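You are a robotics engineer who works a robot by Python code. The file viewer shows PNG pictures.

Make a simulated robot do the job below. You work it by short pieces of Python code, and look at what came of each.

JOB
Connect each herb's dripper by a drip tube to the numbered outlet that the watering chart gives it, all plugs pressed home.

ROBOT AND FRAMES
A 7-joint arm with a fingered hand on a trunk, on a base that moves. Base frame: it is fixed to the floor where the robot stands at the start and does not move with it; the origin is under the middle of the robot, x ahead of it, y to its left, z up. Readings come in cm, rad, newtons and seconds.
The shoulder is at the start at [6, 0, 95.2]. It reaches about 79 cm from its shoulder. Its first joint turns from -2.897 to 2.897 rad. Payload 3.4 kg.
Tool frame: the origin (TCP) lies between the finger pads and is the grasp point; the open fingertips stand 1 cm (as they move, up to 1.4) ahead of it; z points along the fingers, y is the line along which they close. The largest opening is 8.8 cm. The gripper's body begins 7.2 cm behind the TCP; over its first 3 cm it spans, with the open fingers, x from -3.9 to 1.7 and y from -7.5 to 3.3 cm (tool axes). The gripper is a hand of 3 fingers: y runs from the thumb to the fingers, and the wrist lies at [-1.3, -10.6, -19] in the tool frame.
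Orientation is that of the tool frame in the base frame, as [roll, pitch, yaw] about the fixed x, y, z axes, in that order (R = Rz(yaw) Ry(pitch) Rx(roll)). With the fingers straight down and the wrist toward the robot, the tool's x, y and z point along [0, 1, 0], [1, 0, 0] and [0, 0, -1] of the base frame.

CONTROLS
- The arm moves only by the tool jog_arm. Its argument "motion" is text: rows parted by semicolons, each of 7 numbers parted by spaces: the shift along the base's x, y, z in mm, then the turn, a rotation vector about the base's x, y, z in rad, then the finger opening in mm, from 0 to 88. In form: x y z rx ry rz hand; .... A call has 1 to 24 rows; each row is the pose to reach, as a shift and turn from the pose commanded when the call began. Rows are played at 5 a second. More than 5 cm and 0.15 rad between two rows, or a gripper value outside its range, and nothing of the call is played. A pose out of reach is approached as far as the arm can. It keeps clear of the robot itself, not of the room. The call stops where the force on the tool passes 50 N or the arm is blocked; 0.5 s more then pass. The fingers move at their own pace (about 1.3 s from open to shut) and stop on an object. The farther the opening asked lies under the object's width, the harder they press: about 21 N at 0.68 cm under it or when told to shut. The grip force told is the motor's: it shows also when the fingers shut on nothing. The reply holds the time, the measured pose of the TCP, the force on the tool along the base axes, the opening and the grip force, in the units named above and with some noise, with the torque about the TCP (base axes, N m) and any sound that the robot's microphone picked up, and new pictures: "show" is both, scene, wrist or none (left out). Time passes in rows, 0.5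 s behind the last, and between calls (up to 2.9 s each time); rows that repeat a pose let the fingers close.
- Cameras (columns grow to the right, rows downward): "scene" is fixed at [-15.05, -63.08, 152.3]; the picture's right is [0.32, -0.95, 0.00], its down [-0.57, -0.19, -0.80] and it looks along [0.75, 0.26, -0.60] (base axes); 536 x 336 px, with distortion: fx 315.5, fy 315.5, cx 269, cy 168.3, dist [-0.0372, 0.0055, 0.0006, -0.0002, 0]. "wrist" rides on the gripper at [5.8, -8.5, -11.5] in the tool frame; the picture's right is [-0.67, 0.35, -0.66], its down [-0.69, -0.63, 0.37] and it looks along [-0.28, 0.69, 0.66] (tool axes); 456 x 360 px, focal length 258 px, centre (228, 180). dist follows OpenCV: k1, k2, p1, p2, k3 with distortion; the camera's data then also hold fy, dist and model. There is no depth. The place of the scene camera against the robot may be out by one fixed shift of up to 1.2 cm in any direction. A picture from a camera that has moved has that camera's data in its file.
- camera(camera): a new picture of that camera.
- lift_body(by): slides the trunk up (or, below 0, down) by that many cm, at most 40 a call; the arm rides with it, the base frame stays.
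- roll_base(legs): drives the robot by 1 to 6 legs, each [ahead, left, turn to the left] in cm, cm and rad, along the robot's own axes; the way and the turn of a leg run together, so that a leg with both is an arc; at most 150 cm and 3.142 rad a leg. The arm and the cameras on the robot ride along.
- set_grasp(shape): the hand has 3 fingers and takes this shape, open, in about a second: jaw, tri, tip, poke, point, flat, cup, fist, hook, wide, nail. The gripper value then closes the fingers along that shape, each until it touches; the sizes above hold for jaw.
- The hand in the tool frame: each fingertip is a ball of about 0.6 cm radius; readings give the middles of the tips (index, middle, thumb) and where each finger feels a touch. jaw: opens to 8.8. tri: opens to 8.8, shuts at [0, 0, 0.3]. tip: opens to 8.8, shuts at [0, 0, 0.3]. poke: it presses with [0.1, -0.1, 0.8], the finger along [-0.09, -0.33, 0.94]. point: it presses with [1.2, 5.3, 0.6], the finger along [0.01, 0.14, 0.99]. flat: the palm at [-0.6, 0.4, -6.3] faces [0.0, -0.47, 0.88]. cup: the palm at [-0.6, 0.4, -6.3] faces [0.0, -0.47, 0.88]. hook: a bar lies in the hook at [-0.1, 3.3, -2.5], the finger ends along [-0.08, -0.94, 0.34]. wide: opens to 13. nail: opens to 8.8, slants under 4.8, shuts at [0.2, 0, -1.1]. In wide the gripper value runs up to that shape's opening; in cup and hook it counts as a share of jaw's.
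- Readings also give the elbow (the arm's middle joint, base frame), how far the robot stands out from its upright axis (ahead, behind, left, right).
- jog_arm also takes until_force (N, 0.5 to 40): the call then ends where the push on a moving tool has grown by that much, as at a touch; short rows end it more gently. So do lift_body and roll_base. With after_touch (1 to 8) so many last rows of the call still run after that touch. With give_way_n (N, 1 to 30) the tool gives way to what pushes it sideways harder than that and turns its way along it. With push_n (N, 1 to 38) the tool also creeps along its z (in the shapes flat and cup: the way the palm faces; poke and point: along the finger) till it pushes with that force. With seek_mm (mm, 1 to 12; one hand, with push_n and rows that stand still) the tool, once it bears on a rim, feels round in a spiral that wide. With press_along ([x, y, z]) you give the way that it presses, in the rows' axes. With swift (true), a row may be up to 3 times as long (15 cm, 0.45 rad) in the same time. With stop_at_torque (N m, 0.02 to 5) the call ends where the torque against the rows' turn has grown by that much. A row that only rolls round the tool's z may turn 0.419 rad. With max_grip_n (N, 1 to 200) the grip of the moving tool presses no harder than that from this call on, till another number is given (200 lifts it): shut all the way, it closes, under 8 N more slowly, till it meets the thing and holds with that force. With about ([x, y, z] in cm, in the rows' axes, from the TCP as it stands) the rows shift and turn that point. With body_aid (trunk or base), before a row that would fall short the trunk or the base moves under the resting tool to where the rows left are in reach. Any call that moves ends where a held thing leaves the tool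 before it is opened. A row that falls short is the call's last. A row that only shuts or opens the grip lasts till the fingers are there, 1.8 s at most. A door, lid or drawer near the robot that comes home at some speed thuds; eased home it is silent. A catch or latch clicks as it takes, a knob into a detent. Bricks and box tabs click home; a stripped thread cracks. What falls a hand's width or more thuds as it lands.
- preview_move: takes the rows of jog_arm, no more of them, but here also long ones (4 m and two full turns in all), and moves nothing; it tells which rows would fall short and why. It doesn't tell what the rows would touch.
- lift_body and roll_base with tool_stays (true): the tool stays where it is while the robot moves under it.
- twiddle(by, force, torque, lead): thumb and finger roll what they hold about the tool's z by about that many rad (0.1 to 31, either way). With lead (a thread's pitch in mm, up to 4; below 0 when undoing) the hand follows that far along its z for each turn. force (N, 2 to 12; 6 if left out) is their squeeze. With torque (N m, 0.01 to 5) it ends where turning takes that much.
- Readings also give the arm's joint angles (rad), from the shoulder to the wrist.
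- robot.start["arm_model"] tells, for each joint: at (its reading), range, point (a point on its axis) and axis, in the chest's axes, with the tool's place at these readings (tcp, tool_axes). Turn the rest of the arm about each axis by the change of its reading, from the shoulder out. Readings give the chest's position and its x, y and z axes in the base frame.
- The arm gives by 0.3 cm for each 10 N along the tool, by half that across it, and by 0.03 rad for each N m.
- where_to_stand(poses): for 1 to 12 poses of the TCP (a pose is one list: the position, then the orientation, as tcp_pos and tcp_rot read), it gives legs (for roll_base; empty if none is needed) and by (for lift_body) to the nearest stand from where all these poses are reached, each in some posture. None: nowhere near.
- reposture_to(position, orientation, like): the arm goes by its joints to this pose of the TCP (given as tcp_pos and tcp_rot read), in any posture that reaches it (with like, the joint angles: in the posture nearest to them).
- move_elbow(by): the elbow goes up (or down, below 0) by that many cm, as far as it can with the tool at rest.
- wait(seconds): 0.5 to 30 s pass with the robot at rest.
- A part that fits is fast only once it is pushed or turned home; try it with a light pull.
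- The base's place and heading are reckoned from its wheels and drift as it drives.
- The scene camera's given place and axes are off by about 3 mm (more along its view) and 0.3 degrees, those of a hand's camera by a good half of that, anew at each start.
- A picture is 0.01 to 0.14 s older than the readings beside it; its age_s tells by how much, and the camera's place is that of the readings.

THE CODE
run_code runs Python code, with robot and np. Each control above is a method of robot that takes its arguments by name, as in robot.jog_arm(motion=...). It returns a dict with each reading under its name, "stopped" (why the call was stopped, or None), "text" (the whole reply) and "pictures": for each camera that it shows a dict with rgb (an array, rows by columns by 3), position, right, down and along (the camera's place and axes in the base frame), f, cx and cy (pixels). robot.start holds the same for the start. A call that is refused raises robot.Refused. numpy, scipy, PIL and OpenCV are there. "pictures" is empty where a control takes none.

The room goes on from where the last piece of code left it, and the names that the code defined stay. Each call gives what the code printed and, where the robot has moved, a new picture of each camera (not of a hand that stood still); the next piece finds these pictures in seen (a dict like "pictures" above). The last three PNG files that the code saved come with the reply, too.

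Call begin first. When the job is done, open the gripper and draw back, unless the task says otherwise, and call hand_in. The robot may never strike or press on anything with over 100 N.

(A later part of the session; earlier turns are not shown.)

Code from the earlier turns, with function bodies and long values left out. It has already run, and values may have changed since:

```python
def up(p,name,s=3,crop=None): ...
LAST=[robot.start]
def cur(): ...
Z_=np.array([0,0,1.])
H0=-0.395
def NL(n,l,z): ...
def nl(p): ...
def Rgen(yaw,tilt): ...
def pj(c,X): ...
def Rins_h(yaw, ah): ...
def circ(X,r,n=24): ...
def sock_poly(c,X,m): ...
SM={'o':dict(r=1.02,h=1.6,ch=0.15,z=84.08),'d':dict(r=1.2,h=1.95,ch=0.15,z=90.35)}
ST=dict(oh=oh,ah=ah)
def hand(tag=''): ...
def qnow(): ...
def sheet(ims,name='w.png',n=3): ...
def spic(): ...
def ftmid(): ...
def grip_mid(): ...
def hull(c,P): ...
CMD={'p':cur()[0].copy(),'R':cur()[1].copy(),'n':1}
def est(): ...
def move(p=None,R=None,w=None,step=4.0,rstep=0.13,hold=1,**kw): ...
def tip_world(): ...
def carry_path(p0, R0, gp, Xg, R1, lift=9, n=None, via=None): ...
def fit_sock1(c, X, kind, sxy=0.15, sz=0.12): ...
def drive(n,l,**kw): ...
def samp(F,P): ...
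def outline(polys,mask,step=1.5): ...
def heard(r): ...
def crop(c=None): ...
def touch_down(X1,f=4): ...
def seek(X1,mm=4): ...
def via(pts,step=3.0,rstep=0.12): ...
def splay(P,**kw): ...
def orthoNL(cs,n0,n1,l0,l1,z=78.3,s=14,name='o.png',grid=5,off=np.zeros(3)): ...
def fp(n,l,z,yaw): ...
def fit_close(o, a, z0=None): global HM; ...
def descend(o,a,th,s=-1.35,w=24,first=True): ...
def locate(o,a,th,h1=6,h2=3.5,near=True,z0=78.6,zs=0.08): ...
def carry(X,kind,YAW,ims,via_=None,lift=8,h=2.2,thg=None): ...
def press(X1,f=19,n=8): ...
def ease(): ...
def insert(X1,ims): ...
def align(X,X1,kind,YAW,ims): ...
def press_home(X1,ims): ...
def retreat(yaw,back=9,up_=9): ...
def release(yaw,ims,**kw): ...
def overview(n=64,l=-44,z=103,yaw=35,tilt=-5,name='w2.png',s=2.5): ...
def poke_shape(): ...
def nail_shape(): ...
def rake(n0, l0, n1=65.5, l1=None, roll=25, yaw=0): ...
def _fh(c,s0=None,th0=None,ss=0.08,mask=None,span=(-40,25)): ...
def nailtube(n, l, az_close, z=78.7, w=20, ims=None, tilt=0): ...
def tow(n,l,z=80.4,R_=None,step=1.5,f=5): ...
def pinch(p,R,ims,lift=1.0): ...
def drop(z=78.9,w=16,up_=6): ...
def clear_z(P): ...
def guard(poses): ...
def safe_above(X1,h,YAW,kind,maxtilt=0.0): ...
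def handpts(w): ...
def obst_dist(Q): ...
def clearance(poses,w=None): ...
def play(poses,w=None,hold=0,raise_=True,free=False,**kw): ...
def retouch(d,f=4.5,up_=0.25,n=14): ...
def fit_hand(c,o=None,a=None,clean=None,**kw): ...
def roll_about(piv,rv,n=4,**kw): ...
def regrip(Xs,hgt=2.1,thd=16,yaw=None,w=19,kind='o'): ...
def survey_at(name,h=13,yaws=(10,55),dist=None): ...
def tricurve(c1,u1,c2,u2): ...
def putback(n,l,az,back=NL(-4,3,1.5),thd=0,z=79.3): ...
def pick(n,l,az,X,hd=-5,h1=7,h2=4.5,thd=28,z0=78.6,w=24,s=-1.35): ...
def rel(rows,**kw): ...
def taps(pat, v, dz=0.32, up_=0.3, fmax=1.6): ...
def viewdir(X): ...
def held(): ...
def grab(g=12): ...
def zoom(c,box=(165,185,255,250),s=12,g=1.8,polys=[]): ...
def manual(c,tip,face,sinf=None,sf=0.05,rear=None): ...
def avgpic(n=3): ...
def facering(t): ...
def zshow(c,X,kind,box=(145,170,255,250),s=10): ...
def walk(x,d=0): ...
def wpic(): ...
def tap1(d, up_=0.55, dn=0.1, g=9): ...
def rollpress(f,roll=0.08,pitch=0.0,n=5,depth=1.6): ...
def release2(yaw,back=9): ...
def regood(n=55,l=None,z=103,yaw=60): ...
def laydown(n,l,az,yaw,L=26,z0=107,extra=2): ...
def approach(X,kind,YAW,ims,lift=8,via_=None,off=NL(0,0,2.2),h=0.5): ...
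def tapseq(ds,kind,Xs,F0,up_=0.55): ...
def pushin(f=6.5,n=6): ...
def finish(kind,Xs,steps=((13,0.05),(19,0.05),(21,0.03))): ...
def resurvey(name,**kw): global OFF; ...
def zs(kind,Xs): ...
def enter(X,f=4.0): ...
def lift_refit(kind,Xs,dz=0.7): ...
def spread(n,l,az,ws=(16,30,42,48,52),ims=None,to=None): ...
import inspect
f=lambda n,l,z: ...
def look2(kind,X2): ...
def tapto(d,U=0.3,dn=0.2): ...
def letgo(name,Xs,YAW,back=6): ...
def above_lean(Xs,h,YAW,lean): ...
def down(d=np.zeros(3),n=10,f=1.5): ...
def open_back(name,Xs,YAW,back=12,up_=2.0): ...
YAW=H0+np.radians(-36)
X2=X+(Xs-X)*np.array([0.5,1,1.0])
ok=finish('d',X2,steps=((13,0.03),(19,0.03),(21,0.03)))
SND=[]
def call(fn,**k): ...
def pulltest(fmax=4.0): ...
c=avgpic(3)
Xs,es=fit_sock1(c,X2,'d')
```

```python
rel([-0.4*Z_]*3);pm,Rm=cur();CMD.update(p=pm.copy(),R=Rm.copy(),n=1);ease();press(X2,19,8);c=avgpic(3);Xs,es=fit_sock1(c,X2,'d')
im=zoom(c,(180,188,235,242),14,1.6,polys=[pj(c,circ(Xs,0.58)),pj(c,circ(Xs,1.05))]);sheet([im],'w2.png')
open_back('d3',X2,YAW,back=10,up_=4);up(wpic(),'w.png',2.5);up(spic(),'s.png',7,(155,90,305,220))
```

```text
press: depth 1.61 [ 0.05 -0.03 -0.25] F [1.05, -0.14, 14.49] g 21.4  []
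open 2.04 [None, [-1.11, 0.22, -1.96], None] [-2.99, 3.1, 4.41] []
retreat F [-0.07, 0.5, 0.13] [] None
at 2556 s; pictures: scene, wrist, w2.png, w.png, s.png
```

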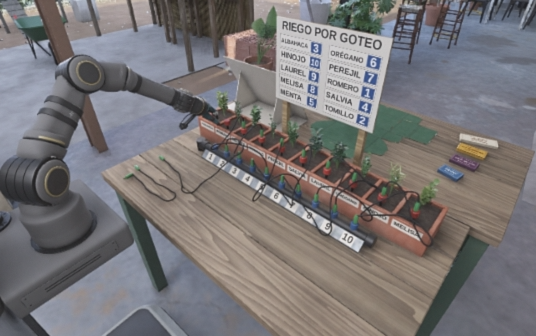

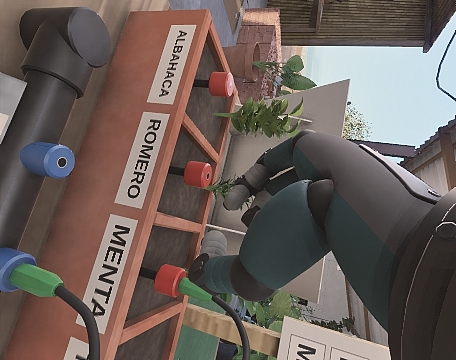

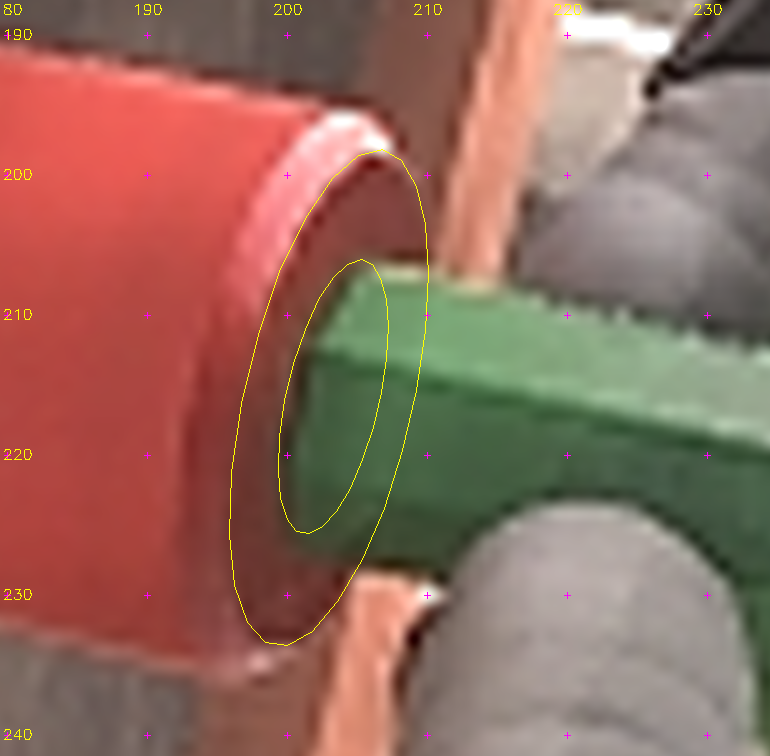

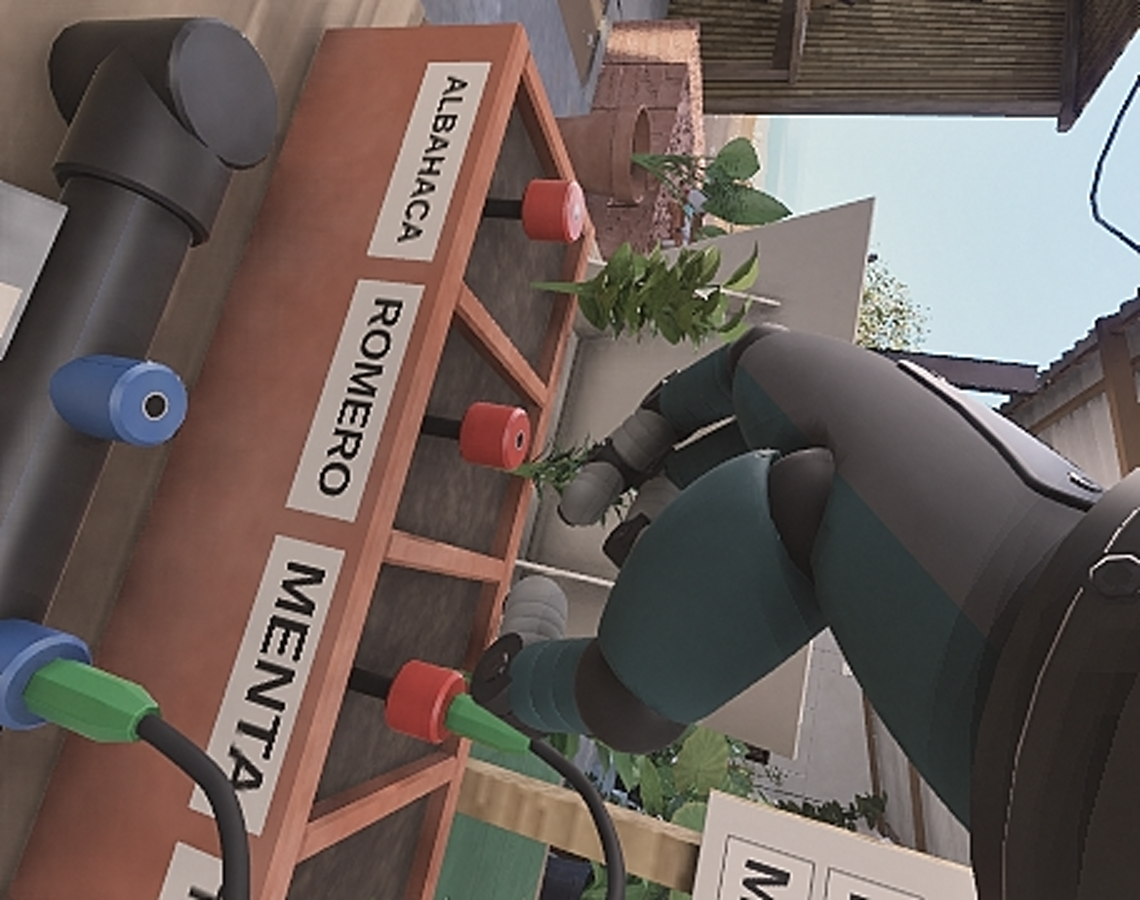

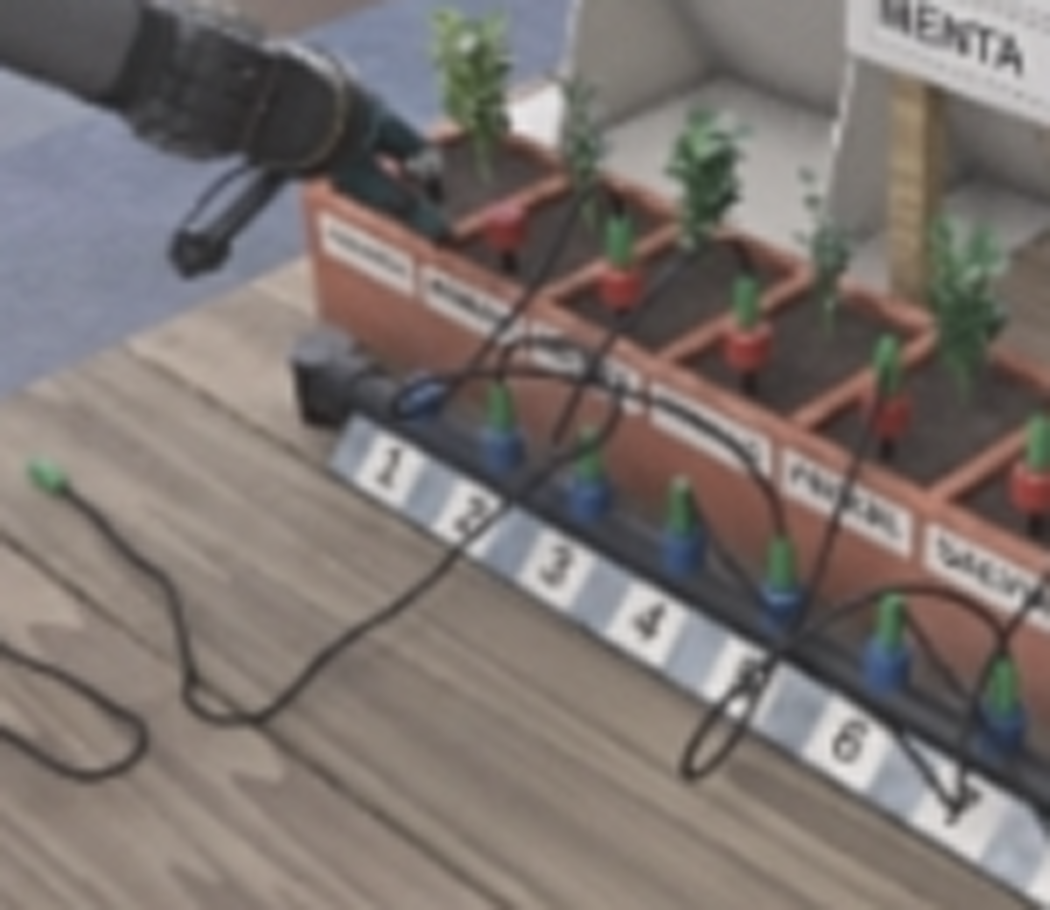

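```python
h=np.array([np.cos(YAW),np.sin(YAW),0]);p,R=est();play(via([(p-6*h+8*Z_,R)],step=1.5),until_force=4)
splay(via([(NL(60,26,106),Rgen(45,0))]));print(qnow())
drive(7,24)
if qnow()[5]>0: regood(56,34,105,55)
S,ims0=resurvey('o1',h=18,yaws=(5,45));X=S['o1'][0];print(nl(X));SV=dict(S)
c=overview(52,28,102,yaw=50,s=2.5,name='w2.png');sheet(ims0,n=2);print(qnow())
```

```text
[-1.09  0.33 -0.98  1.81 -2.2  -0.76  2.  ]
base (array([ 6.87, 22.79]), -0.38) None
o1 2 [76.6  22.04 84.11] d [ 0.13 -0.37  0.01] e 0.095 r 1.07
d1 1 [86.45 34.41 90.35] d [ 0.13 -0.88  0.  ] e 0.021 r 1.20
o2 1 [76.49 15.13 84.1 ] d [ 0.14 -0.27  0.  ] e 0.094 r 1.06
o3 1 [76.14  8.27 84.1 ] d [-0.09 -0.12 -0.  ] e 0.149 r 1.06
OFF [ 0.13 -0.37  0.  ]
[76.6  22.04 84.11]
[50.65 39.67 78.65] az 85 281 len 4.1
[45.84 37.58 78.65] az -177 413 len 3.9
[60.96 38.25 78.65] az 86 183 len 4.1
[-0.64  0.07 -0.77  2.15 -2.24 -0.69  1.49]
at 2572 s; pictures: scene, wrist, w2.png, w.png
```

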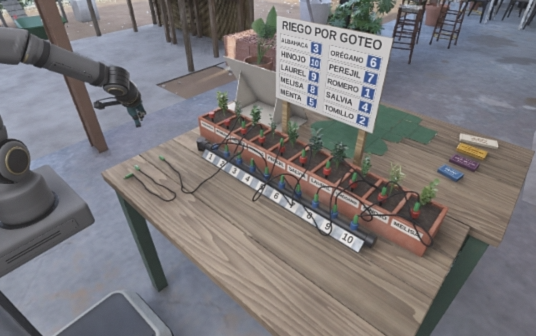

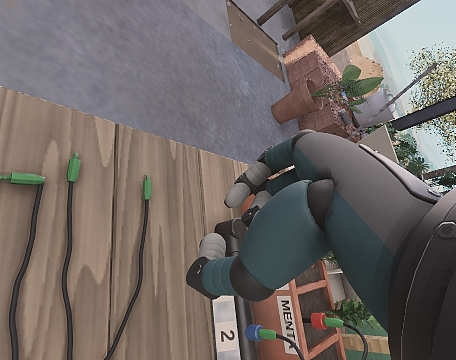

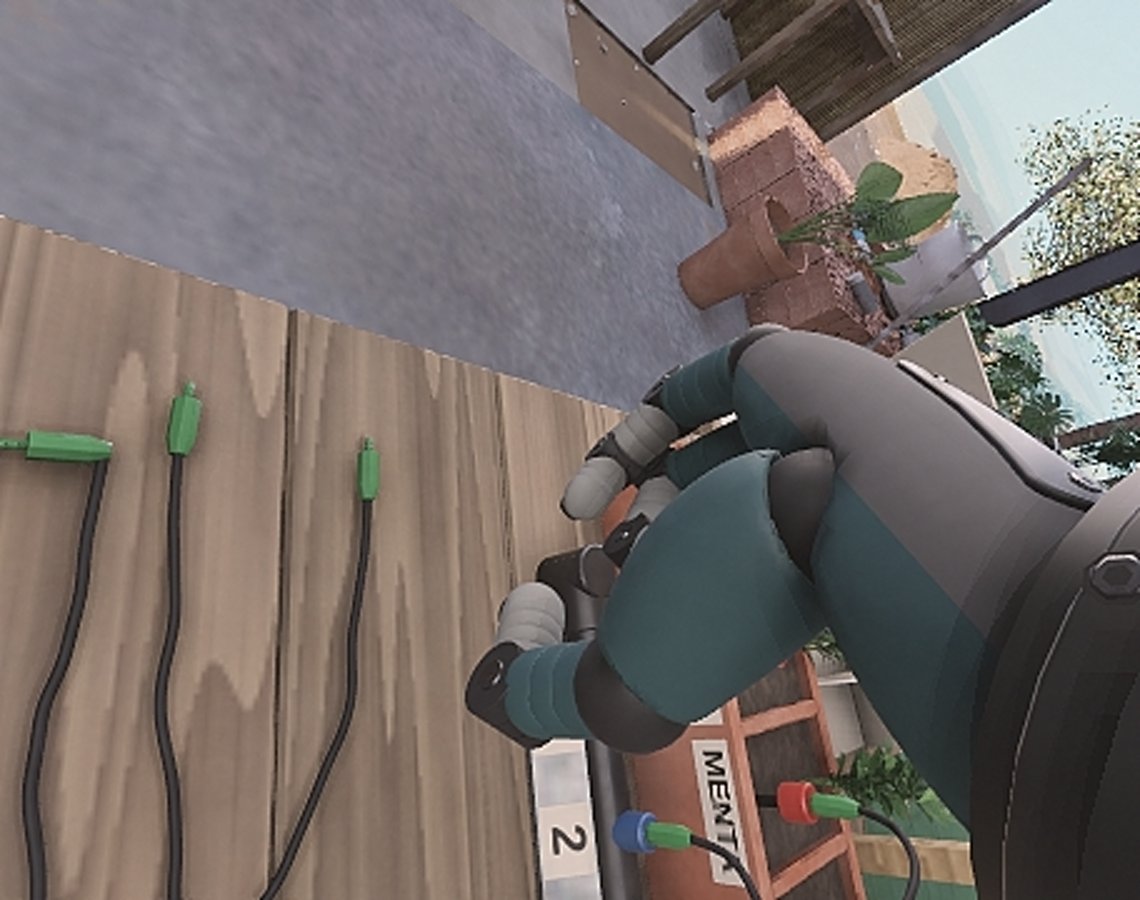

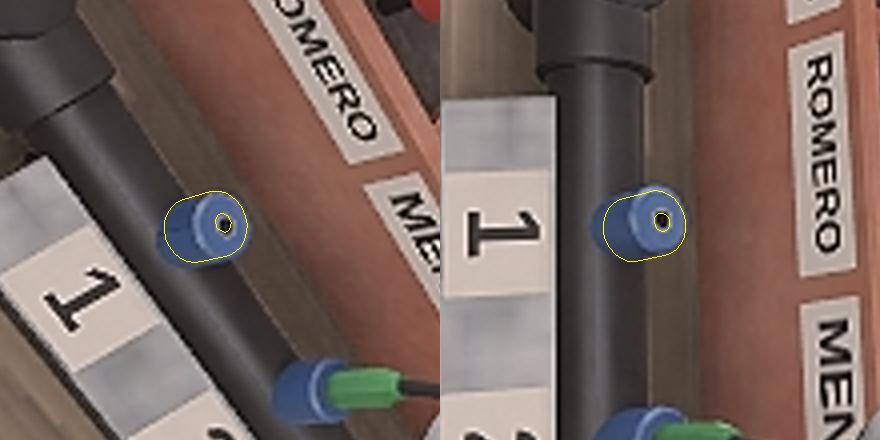

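```python
YAW=H0+np.radians(-22)
ims=pick(50.65,39.67,85,X,hd=-22,w=19,s=-1.5,thd=30);sheet(ims)
```

```text
plan 0.23494218091904318 [ 0.25  0.81  0.47  2.3  -0.07 -0.64  0.3 ] (np.float64(0.27), np.float64(0.2), array([ 0.07,  1.16, -0.07,  1.41, -0.6 , -0.75, -0.91]))
now [-0.64  0.07 -0.77  2.15 -2.24 -0.69  1.49]
plug [50.78 40.79 78.54] az 87 pitch 0.07 e 0.038
close fit d [-0.12  0.03  0.  ] e 0.019
down: tips z 78.85 touch None F [-0.1, -0.3, -1.1] True
every row is in reach
at 2582 s; pictures: scene, wrist, w.png
```

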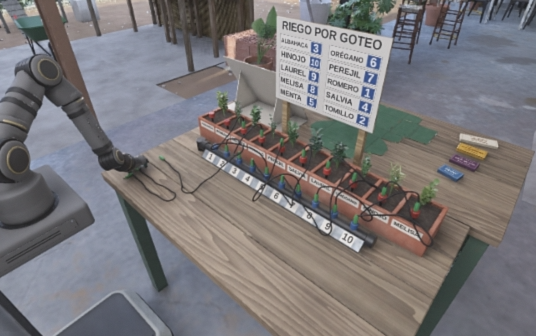

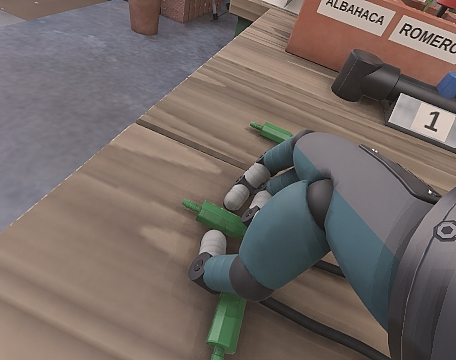

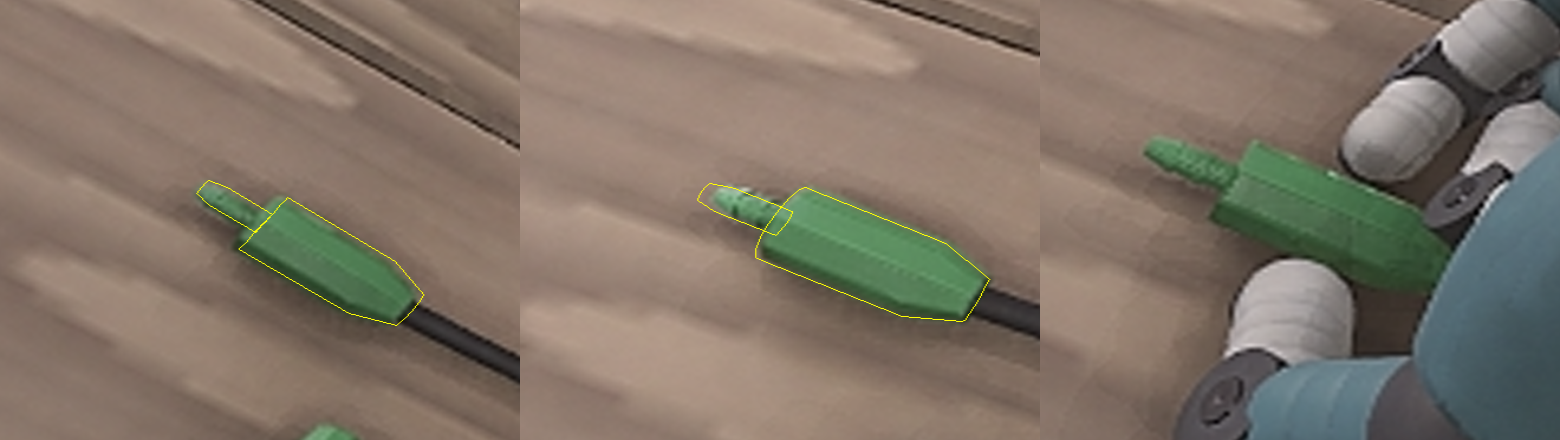

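```python
p,R=est();r=play([(p-0.07*(i+1)*Z_,R) for i in range(5)],until_force=2.5,raise_=False);print((cur()[0]+cur()[1]@ftmid())[2],r.get('touch'),r['wrist_force'])
ims=[grab(9)];sheet(ims);hand()
```

```text
78.66296984127095 [None, None, [-0.19, -1.57, -0.51]] [0.6, -0.7, 0.9]
shut w 0.85 g 3.8 [[0.13, 0.64, -0.82], None, [0.04, -1.02, -0.92]]
lift th 29.8 ay 0.02 e 0.185 off 0.05 s -1.43 w 0.65 g 4.4 tip px [181.66 201.31]
 z 78.71 w 0.65 g 4.4 tips [[0.29, 0.78, -1.03], [-0.72, -0.17, -4.74], [0.16, -1.16, -1.25]] touch [[0.19, 0.41, -1.08], None, [0.2, -0.8, -1.06]] mF None
at 2586 s; pictures: scene, wrist, w.png
```

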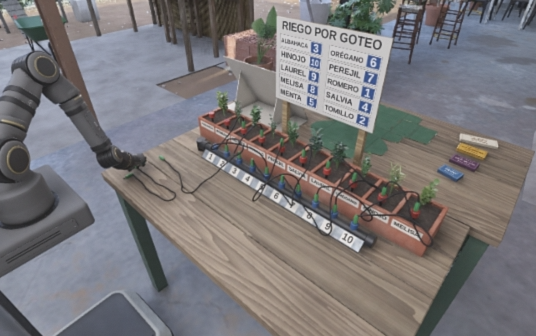

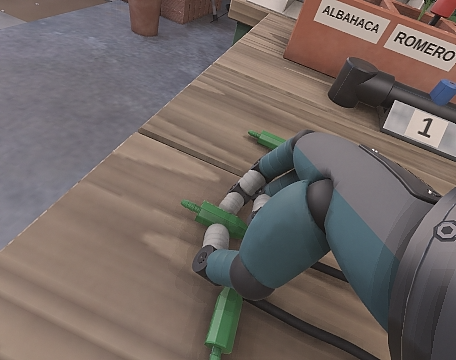

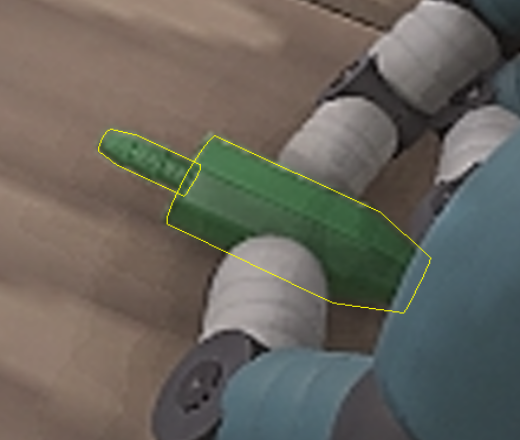

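```python
R1=Rins_h(YAW,ST['ah']);gp=ST['oh']+1.2*ST['ah']
P=carry_path(*est(),gp,X+NL(-0.3,0,2.2),R1,lift=9,via=NL(-2,-2,0));print([nl(p+R@gp).round(0) for p,R in P[::3]]);splay(P,hold=3);hand()
c=avgpic(3);v=viewdir(X);u=np.cross(Z_,v);Xs,es=fit_sock1(c,X,'o');print(nl(Xs-X),es,nl(c['position']))
sheet([zoom(c,(135,175,250,250),10,1.6,polys=sock_poly(c,X,SM['o'])+[hull(c,circ(X,0.3))])])
```

```text
[array([51., 41., 82.]), array([54., 38., 86.]), array([58., 34., 88.]), array([64., 30., 89.]), array([70., 26., 88.]), array([75., 23., 87.])]
 z 88.36 w 0.69 g 4.0 tips [[0.29, 0.78, -1.03], [-0.72, -0.17, -4.74], [0.29, -1.26, -1.14]] touch [[0.3, 0.46, -0.89], None, [0.21, -0.8, -1.13]] mF [0.43, -0.42, -0.12]
[-0.02  0.11  0.01] 0.016613182335611033 [61.91 18.87 89.32]
at 2591 s; pictures: scene, wrist, w.png
```

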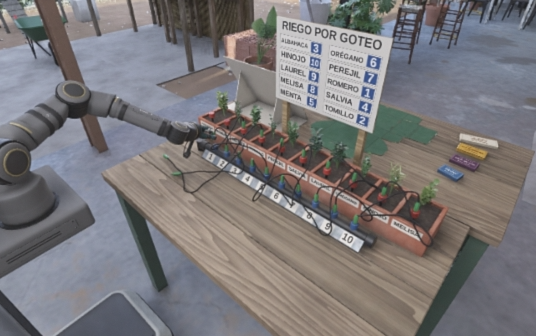

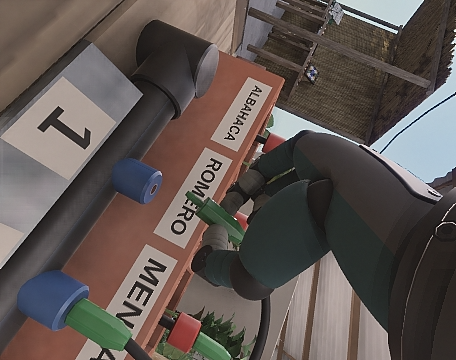

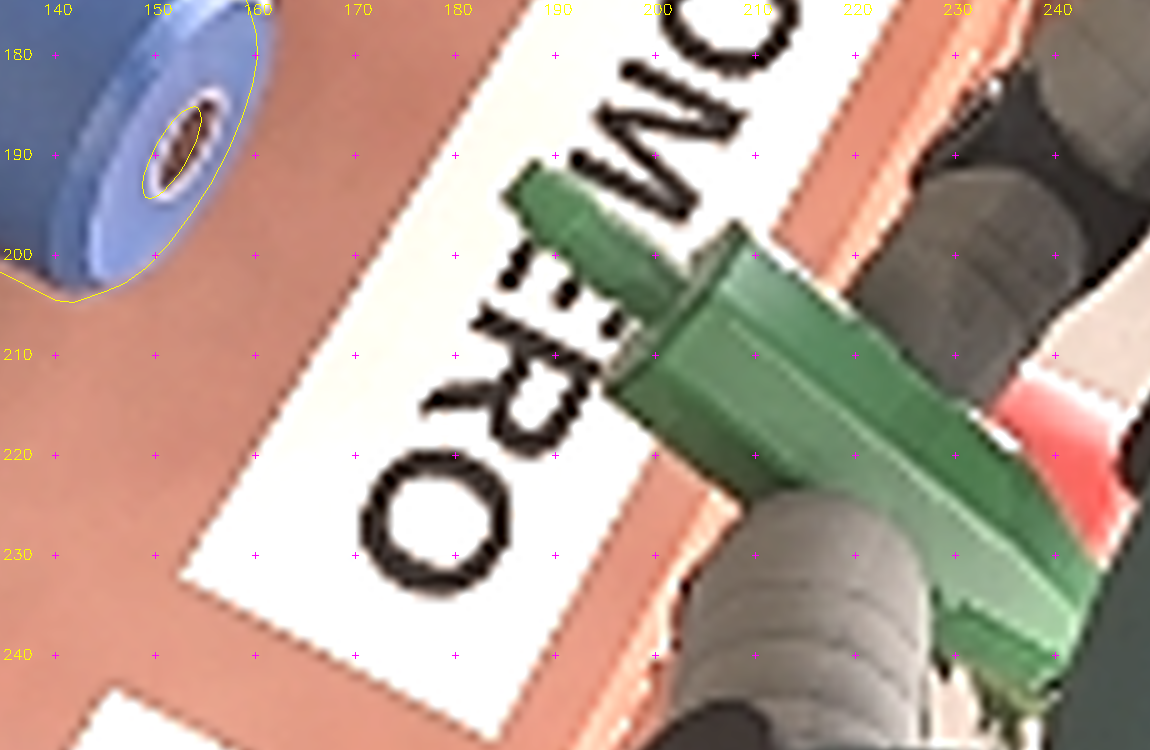

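```python
manual(c,np.array([186.3,192.3]),np.array([201.5,205.0]),0.17)
X2=X+(Xs-X)*np.array([0.5,1,1.0])
above_lean(X2,0.6,YAW,0.24);c=avgpic(1);hand();print(nl(c['position']));box=(160,175,235,235);ims=[zshow(c,X2,'o',box=box,s=7)]
sheet(ims)
```

```text
th 7.1 ay 0.02 s 1.41 res [-1.1 -1.   1.1  1.   0.  -0.4 -0.2  0.3  0.1] tip-X [-1.19  0.49  2.09] tilt [-0.35  0.15]
 z 87.46 w 0.69 g 4.0 tips [[0.29, 0.78, -1.03], [-0.72, -0.17, -4.74], [0.29, -1.26, -1.14]] touch [[0.31, 0.4, -1.03], None, [0.23, -0.74, -1.19]] mF [0.07, -0.05, 0.18]
[62.89 18.38 86.38]
at 2593 s; pictures: scene, wrist, w.png
```

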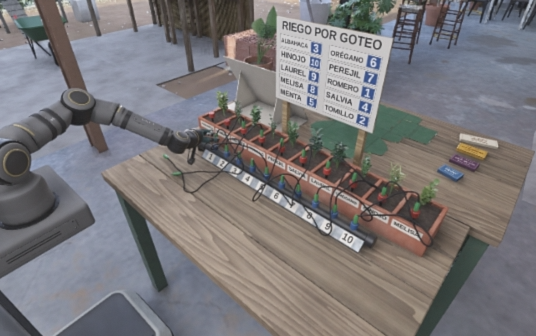

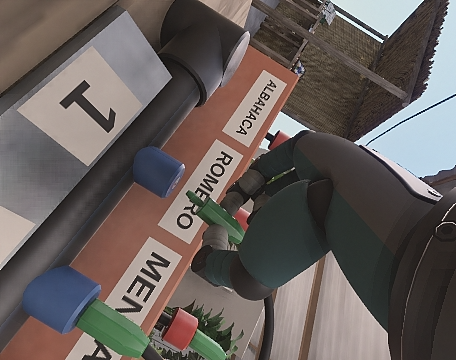

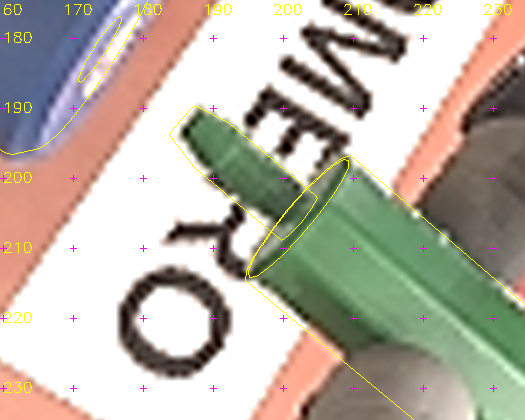

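```python
v=viewdir(X2);u=np.cross(Z_,v);down(0.0*v+0.10*u,n=12,f=1.6);c=look2('o',X2)
```

```text
dz -0.81 F(v,u,z) -0.2 0.3 0.6
 z 86.55 w 0.8 g 4.4 tips [[0.35, 0.86, -0.94], [-0.72, -0.17, -4.74], [0.26, -1.19, -1.09]] touch [[0.29, 0.5, -1.16], None, [0.18, -0.84, -1.19]] mF [-0.16, 0.32, 0.64]
at 2597 s; pictures: scene, wrist, w.png
```

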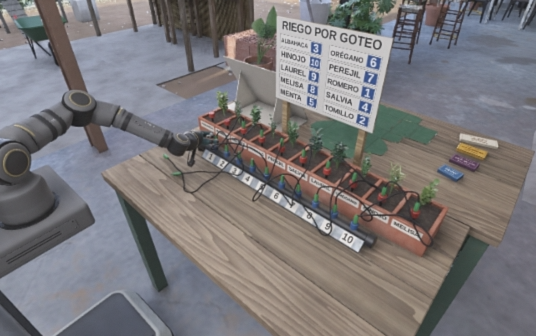

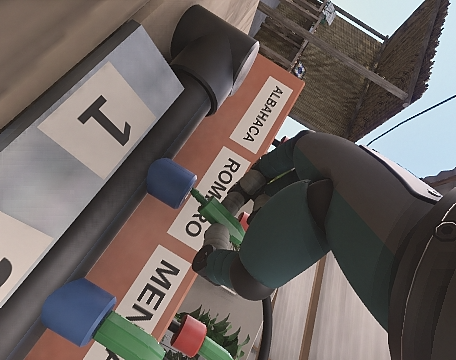

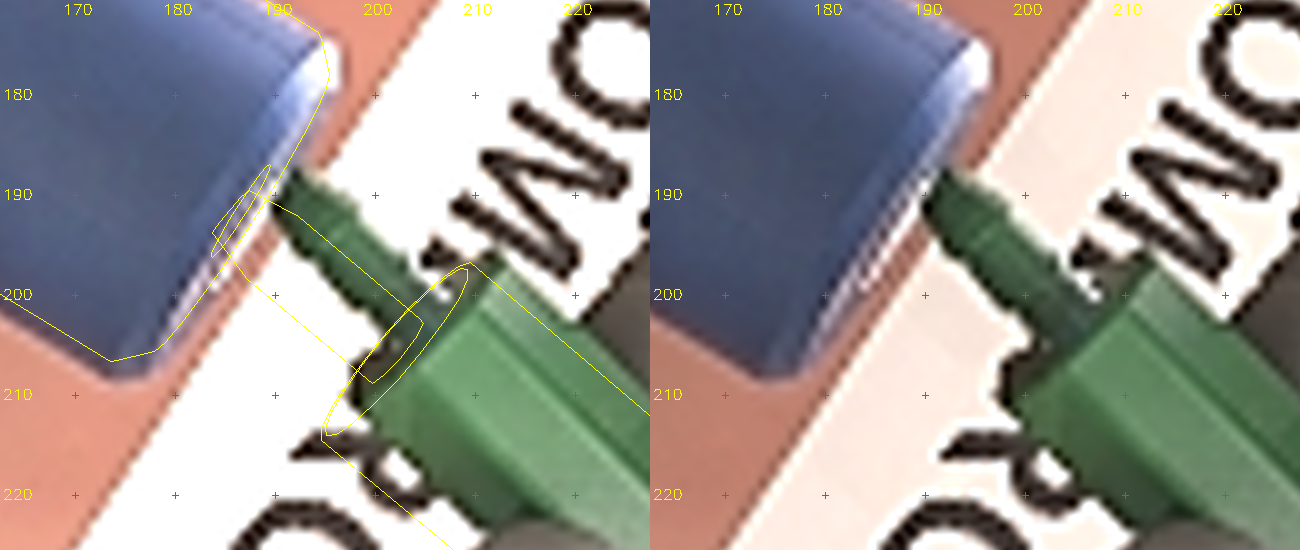

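```python
move(est()[0]+[0,0,0.9],step=0.4,hold=3);hand();c=avgpic(3);sheet([zoom(c,(165,175,255,245),12,1.5)])
```

```text
z 87.27 w 0.8 g 4.2 tips [[0.24, 0.8, -0.95], [-0.72, -0.17, -4.74], [0.19, -1.3, -1.2]] touch [[0.3, 0.41, -1.08], None, [0.19, -0.73, -1.2]] mF [-0.12, 0.29, -0.04]
at 2602 s; pictures: scene, wrist, w.png
```

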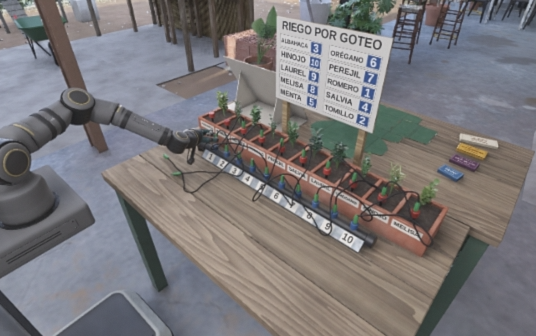

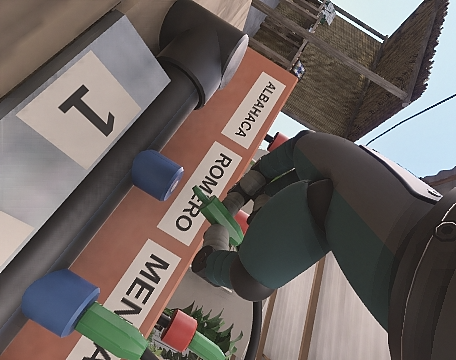

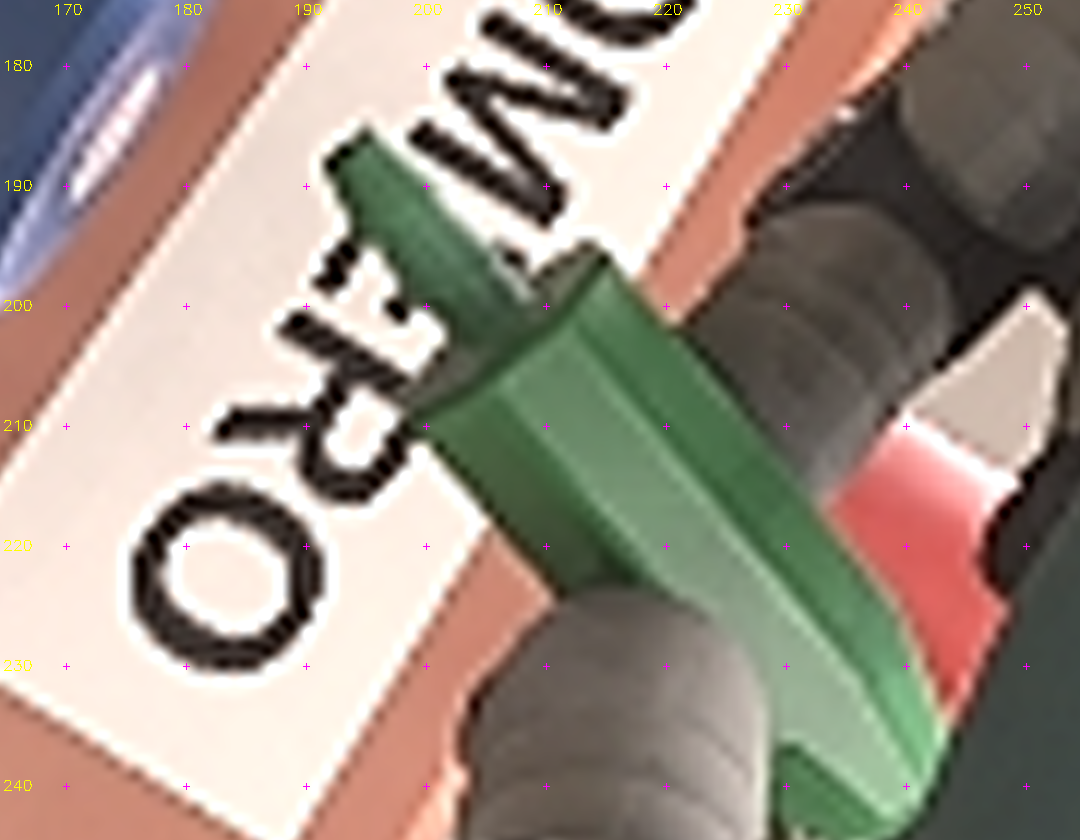

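```python
manual(c,np.array([193.3,186.7]),np.array([206.3,202.3]),0.27)
h=np.array([np.cos(YAW),np.sin(YAW),0]);p,R=est();t,aw=tip_world();print('lean',aw@h,aw@np.cross(Z_,h))
p1=p+(X2+1.5*h+0.5*Z_-t);p2=p1-0.85*Z_;print(clearance([(p1,R),(p2,R)]),nl(p2+R@grip_mid()[0]))
r=play(via([(p1,R)],step=0.5),hold=1,until_force=2.5,raise_=False);print(r['stopped'])
r=play(via([(p2,R)],step=0.15),hold=1,until_force=2.5,raise_=False);print(r['stopped']);hand()
box=(150,170,255,250);ims=[zoom(avgpic(1),box,5,1.4)]
r=play(via([(p2-1.0*h,R)],step=0.15),hold=2,until_force=2.5,raise_=False);print(r['stopped']);hand();ims.append(zoom(avgpic(1),box,5,1.4));sheet(ims,n=2)
```

```text
th -4.5 ay 0.07 s 1.45 res [-0.6 -0.6  0.6  0.7  0.  -0.4  0.1  1.   0.7] tip-X [-0.49  0.48  1.01] tilt [-0.38  0.21]
lean -0.430309911534619 0.0509665924625982
[(np.float64(1.357170802594743), 0), (np.float64(1.357170802594743), 0)] [78.95 20.99 86.15]
None
None
 z 85.93 w 0.8 g 3.5 tips [[0.24, 0.8, -0.95], [-0.72, -0.17, -4.74], [0.19, -1.3, -1.2]] touch [[0.29, 0.41, -1.06], None, [0.2, -0.82, -1.28]] mF None
None
 z 85.99 w 0.8 g 3.8 tips [[0.24, 0.8, -0.95], [-0.72, -0.17, -4.74], [0.19, -1.3, -1.2]] touch [[0.32, 0.36, -1.06], None, [0.19, -0.8, -1.24]] mF [-0.28, -0.35, -0.04]
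at 2608 s; pictures: scene, wrist, w.png
```

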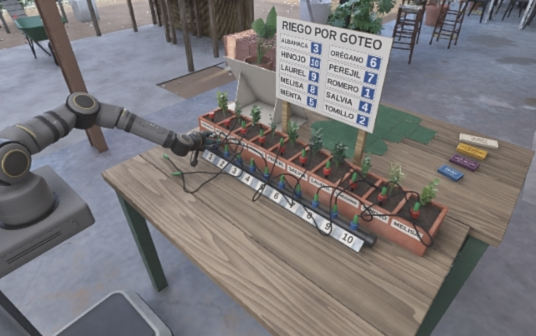

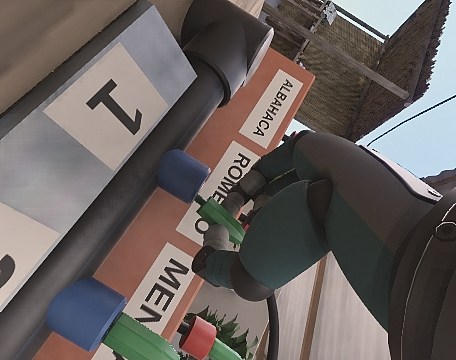

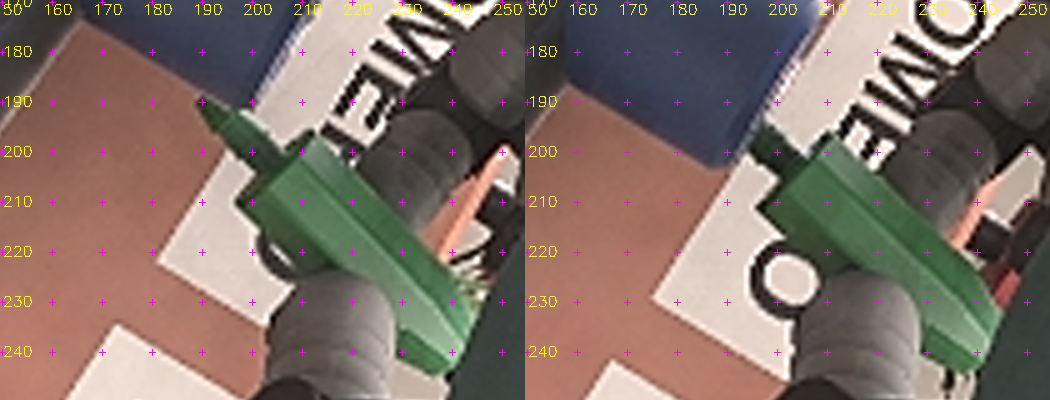

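```python
ims=[]
for d in (1.6,2.2):
    r=play(via([(p2-d*h,R)],step=0.12),hold=2,until_force=2.5,raise_=False);print(r['stopped']);hand();ims.append(zoom(avgpic(1),box,5,1.4))
    if r['stopped']: break
sheet(ims,n=2)
```

```text
None
 z 86.01 w 0.8 g 4.3 tips [[0.24, 0.8, -0.95], [-0.72, -0.17, -4.74], [0.19, -1.3, -1.2]] touch [[0.25, 0.41, -1.04], None, [0.21, -0.77, -1.16]] mF [0.21, -0.25, -0.54]
None
 z 85.97 w 0.8 g 4.1 tips [[0.24, 0.8, -0.95], [-0.72, -0.17, -4.74], [0.19, -1.3, -1.2]] touch [[0.3, 0.37, -0.85], None, [0.15, -0.81, -1.22]] mF [0.56, -0.1, -0.03]
at 2612 s; pictures: scene, wrist, w.png
```

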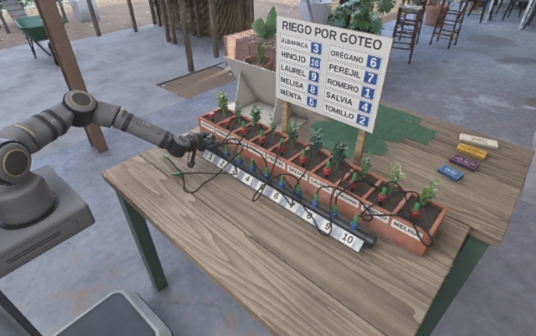

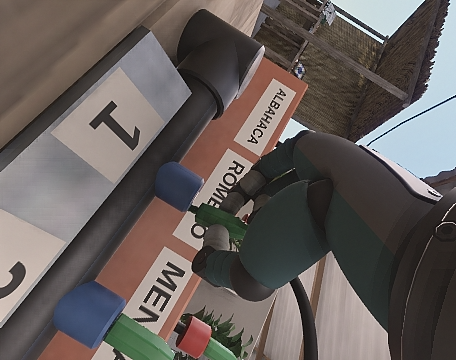

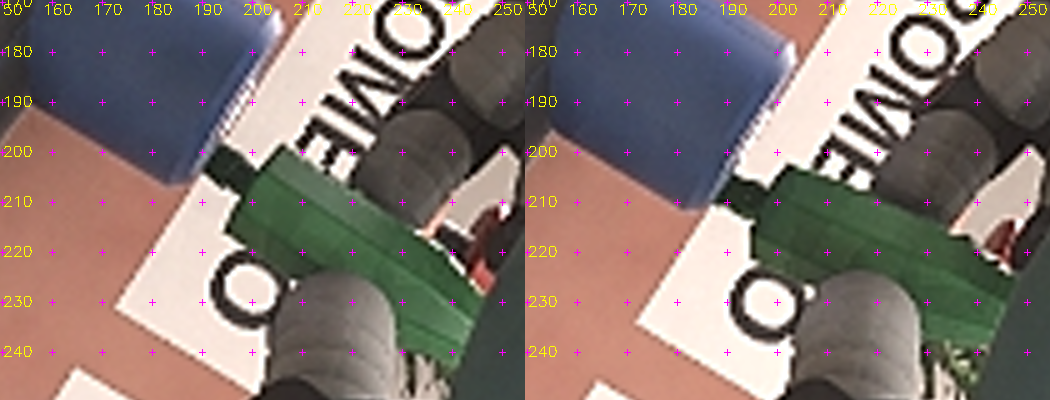

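```python
p,R=est();r=play(via([(p+0.4*h+0.2*Z_,R),(p+0.5*h+1.9*Z_,R)],step=0.3),hold=3);hand();c=avgpic(3);sheet([zoom(c,(165,180,255,245),12,1.5)])
```

```text
z 88.04 w 0.81 g 3.8 tips [[0.24, 0.8, -0.95], [-0.72, -0.17, -4.74], [0.19, -1.3, -1.2]] touch [[0.26, 0.41, -0.99], None, [0.14, -0.83, -1.2]] mF [-0.09, 0.14, 0.02]
at 2616 s; pictures: scene, wrist, w.png
```

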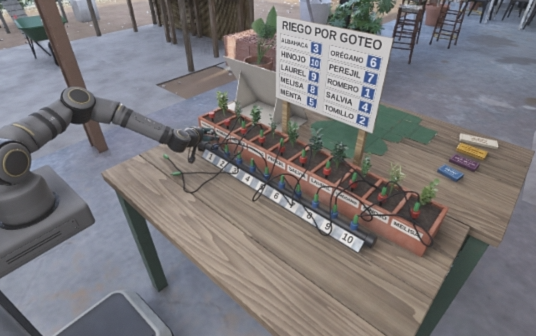

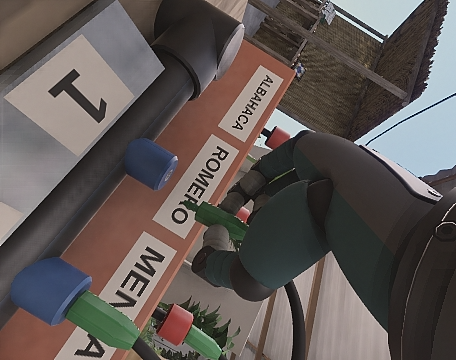

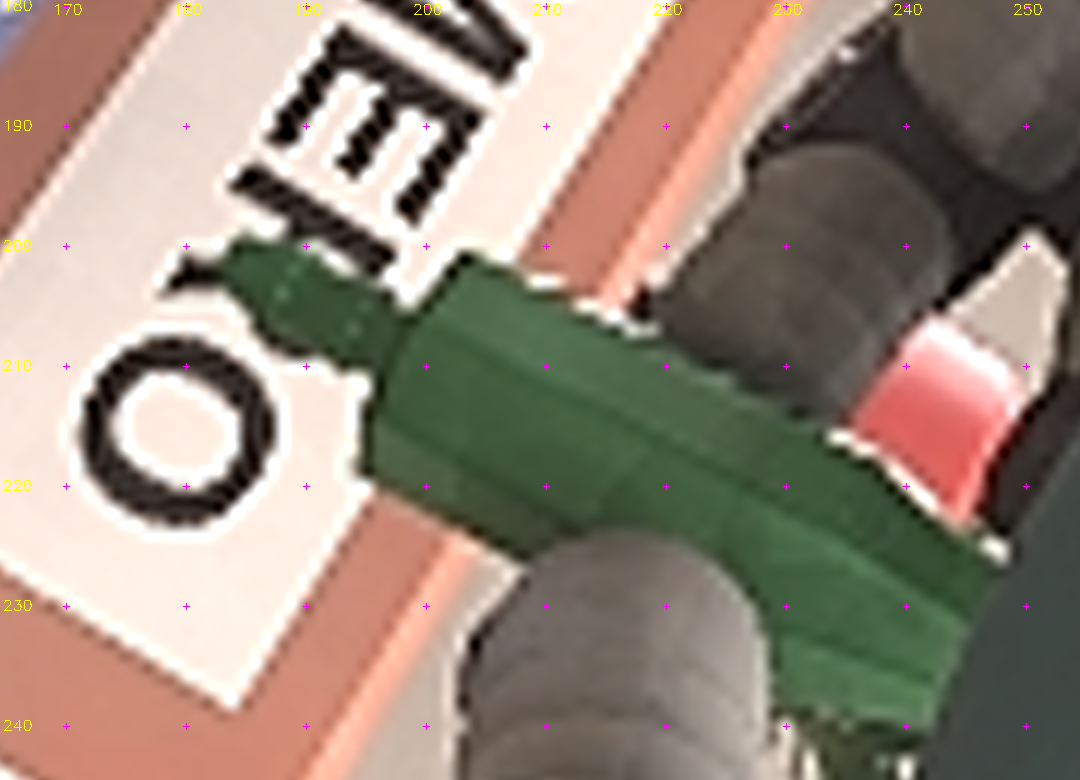

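```python
manual(c,np.array([183.3,201.0]),np.array([199.0,209.8]),-0.2)
above_lean(X2,0.55,YAW,0.03);c=avgpic(2);hand();print(nl(c['position']));sheet([zshow(c,X2,'o',box=(150,170,255,250))])
```

```text
th 32.8 ay 0.10 s 1.47 res [-1.6 -0.5  1.6  0.6  0.1 -0.5 -0.1  1.7 -0.5] tip-X [ 1.38 -0.4   1.42] tilt [ 0.22 -0.01]
 z 86.94 w 0.81 g 4.2 tips [[0.24, 0.8, -0.95], [-0.72, -0.17, -4.74], [0.19, -1.3, -1.2]] touch [[0.31, 0.45, -0.97], None, [0.17, -0.82, -1.2]] mF [-0.2, 0.24, -0.46]
[62.47 18.85 89.64]
at 2620 s; pictures: scene, wrist, w.png
```

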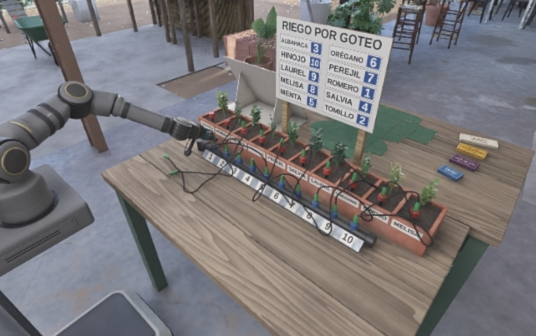

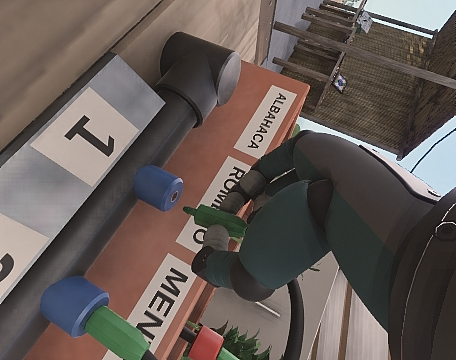

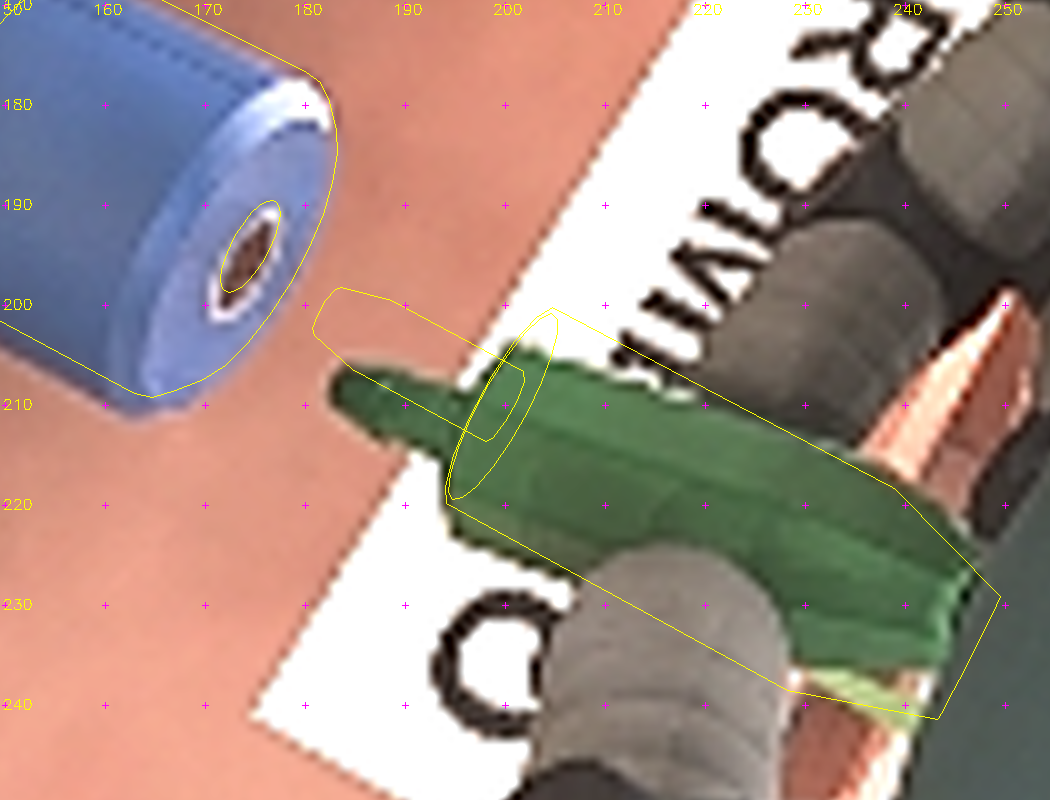

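```python
manual(c,np.array([182.7,207.7]),np.array([198.0,213.3]),-0.42)
above_lean(X2,0.65,YAW,-0.05);c=avgpic(2);hand();print(nl(c['position']));sheet([zshow(c,X2,'o',box=(150,175,255,255))])
```

```text
th 49.1 ay 0.11 s 1.56 res [-1.3 -0.1  1.2  0.3 -0.  -0.6  0.1  2.  -0.6] tip-X [ 0.77 -0.24  0.57] tilt [ 0.24 -0.09]
 z 86.82 w 0.81 g 3.7 tips [[0.24, 0.8, -0.95], [-0.72, -0.17, -4.74], [0.19, -1.3, -1.2]] touch [[0.38, 0.36, -0.98], None, [0.22, -0.77, -1.3]] mF [0.24, 0.31, -0.35]
[62.72 19.06 92.24]
at 2622 s; pictures: scene, wrist, w.png
```

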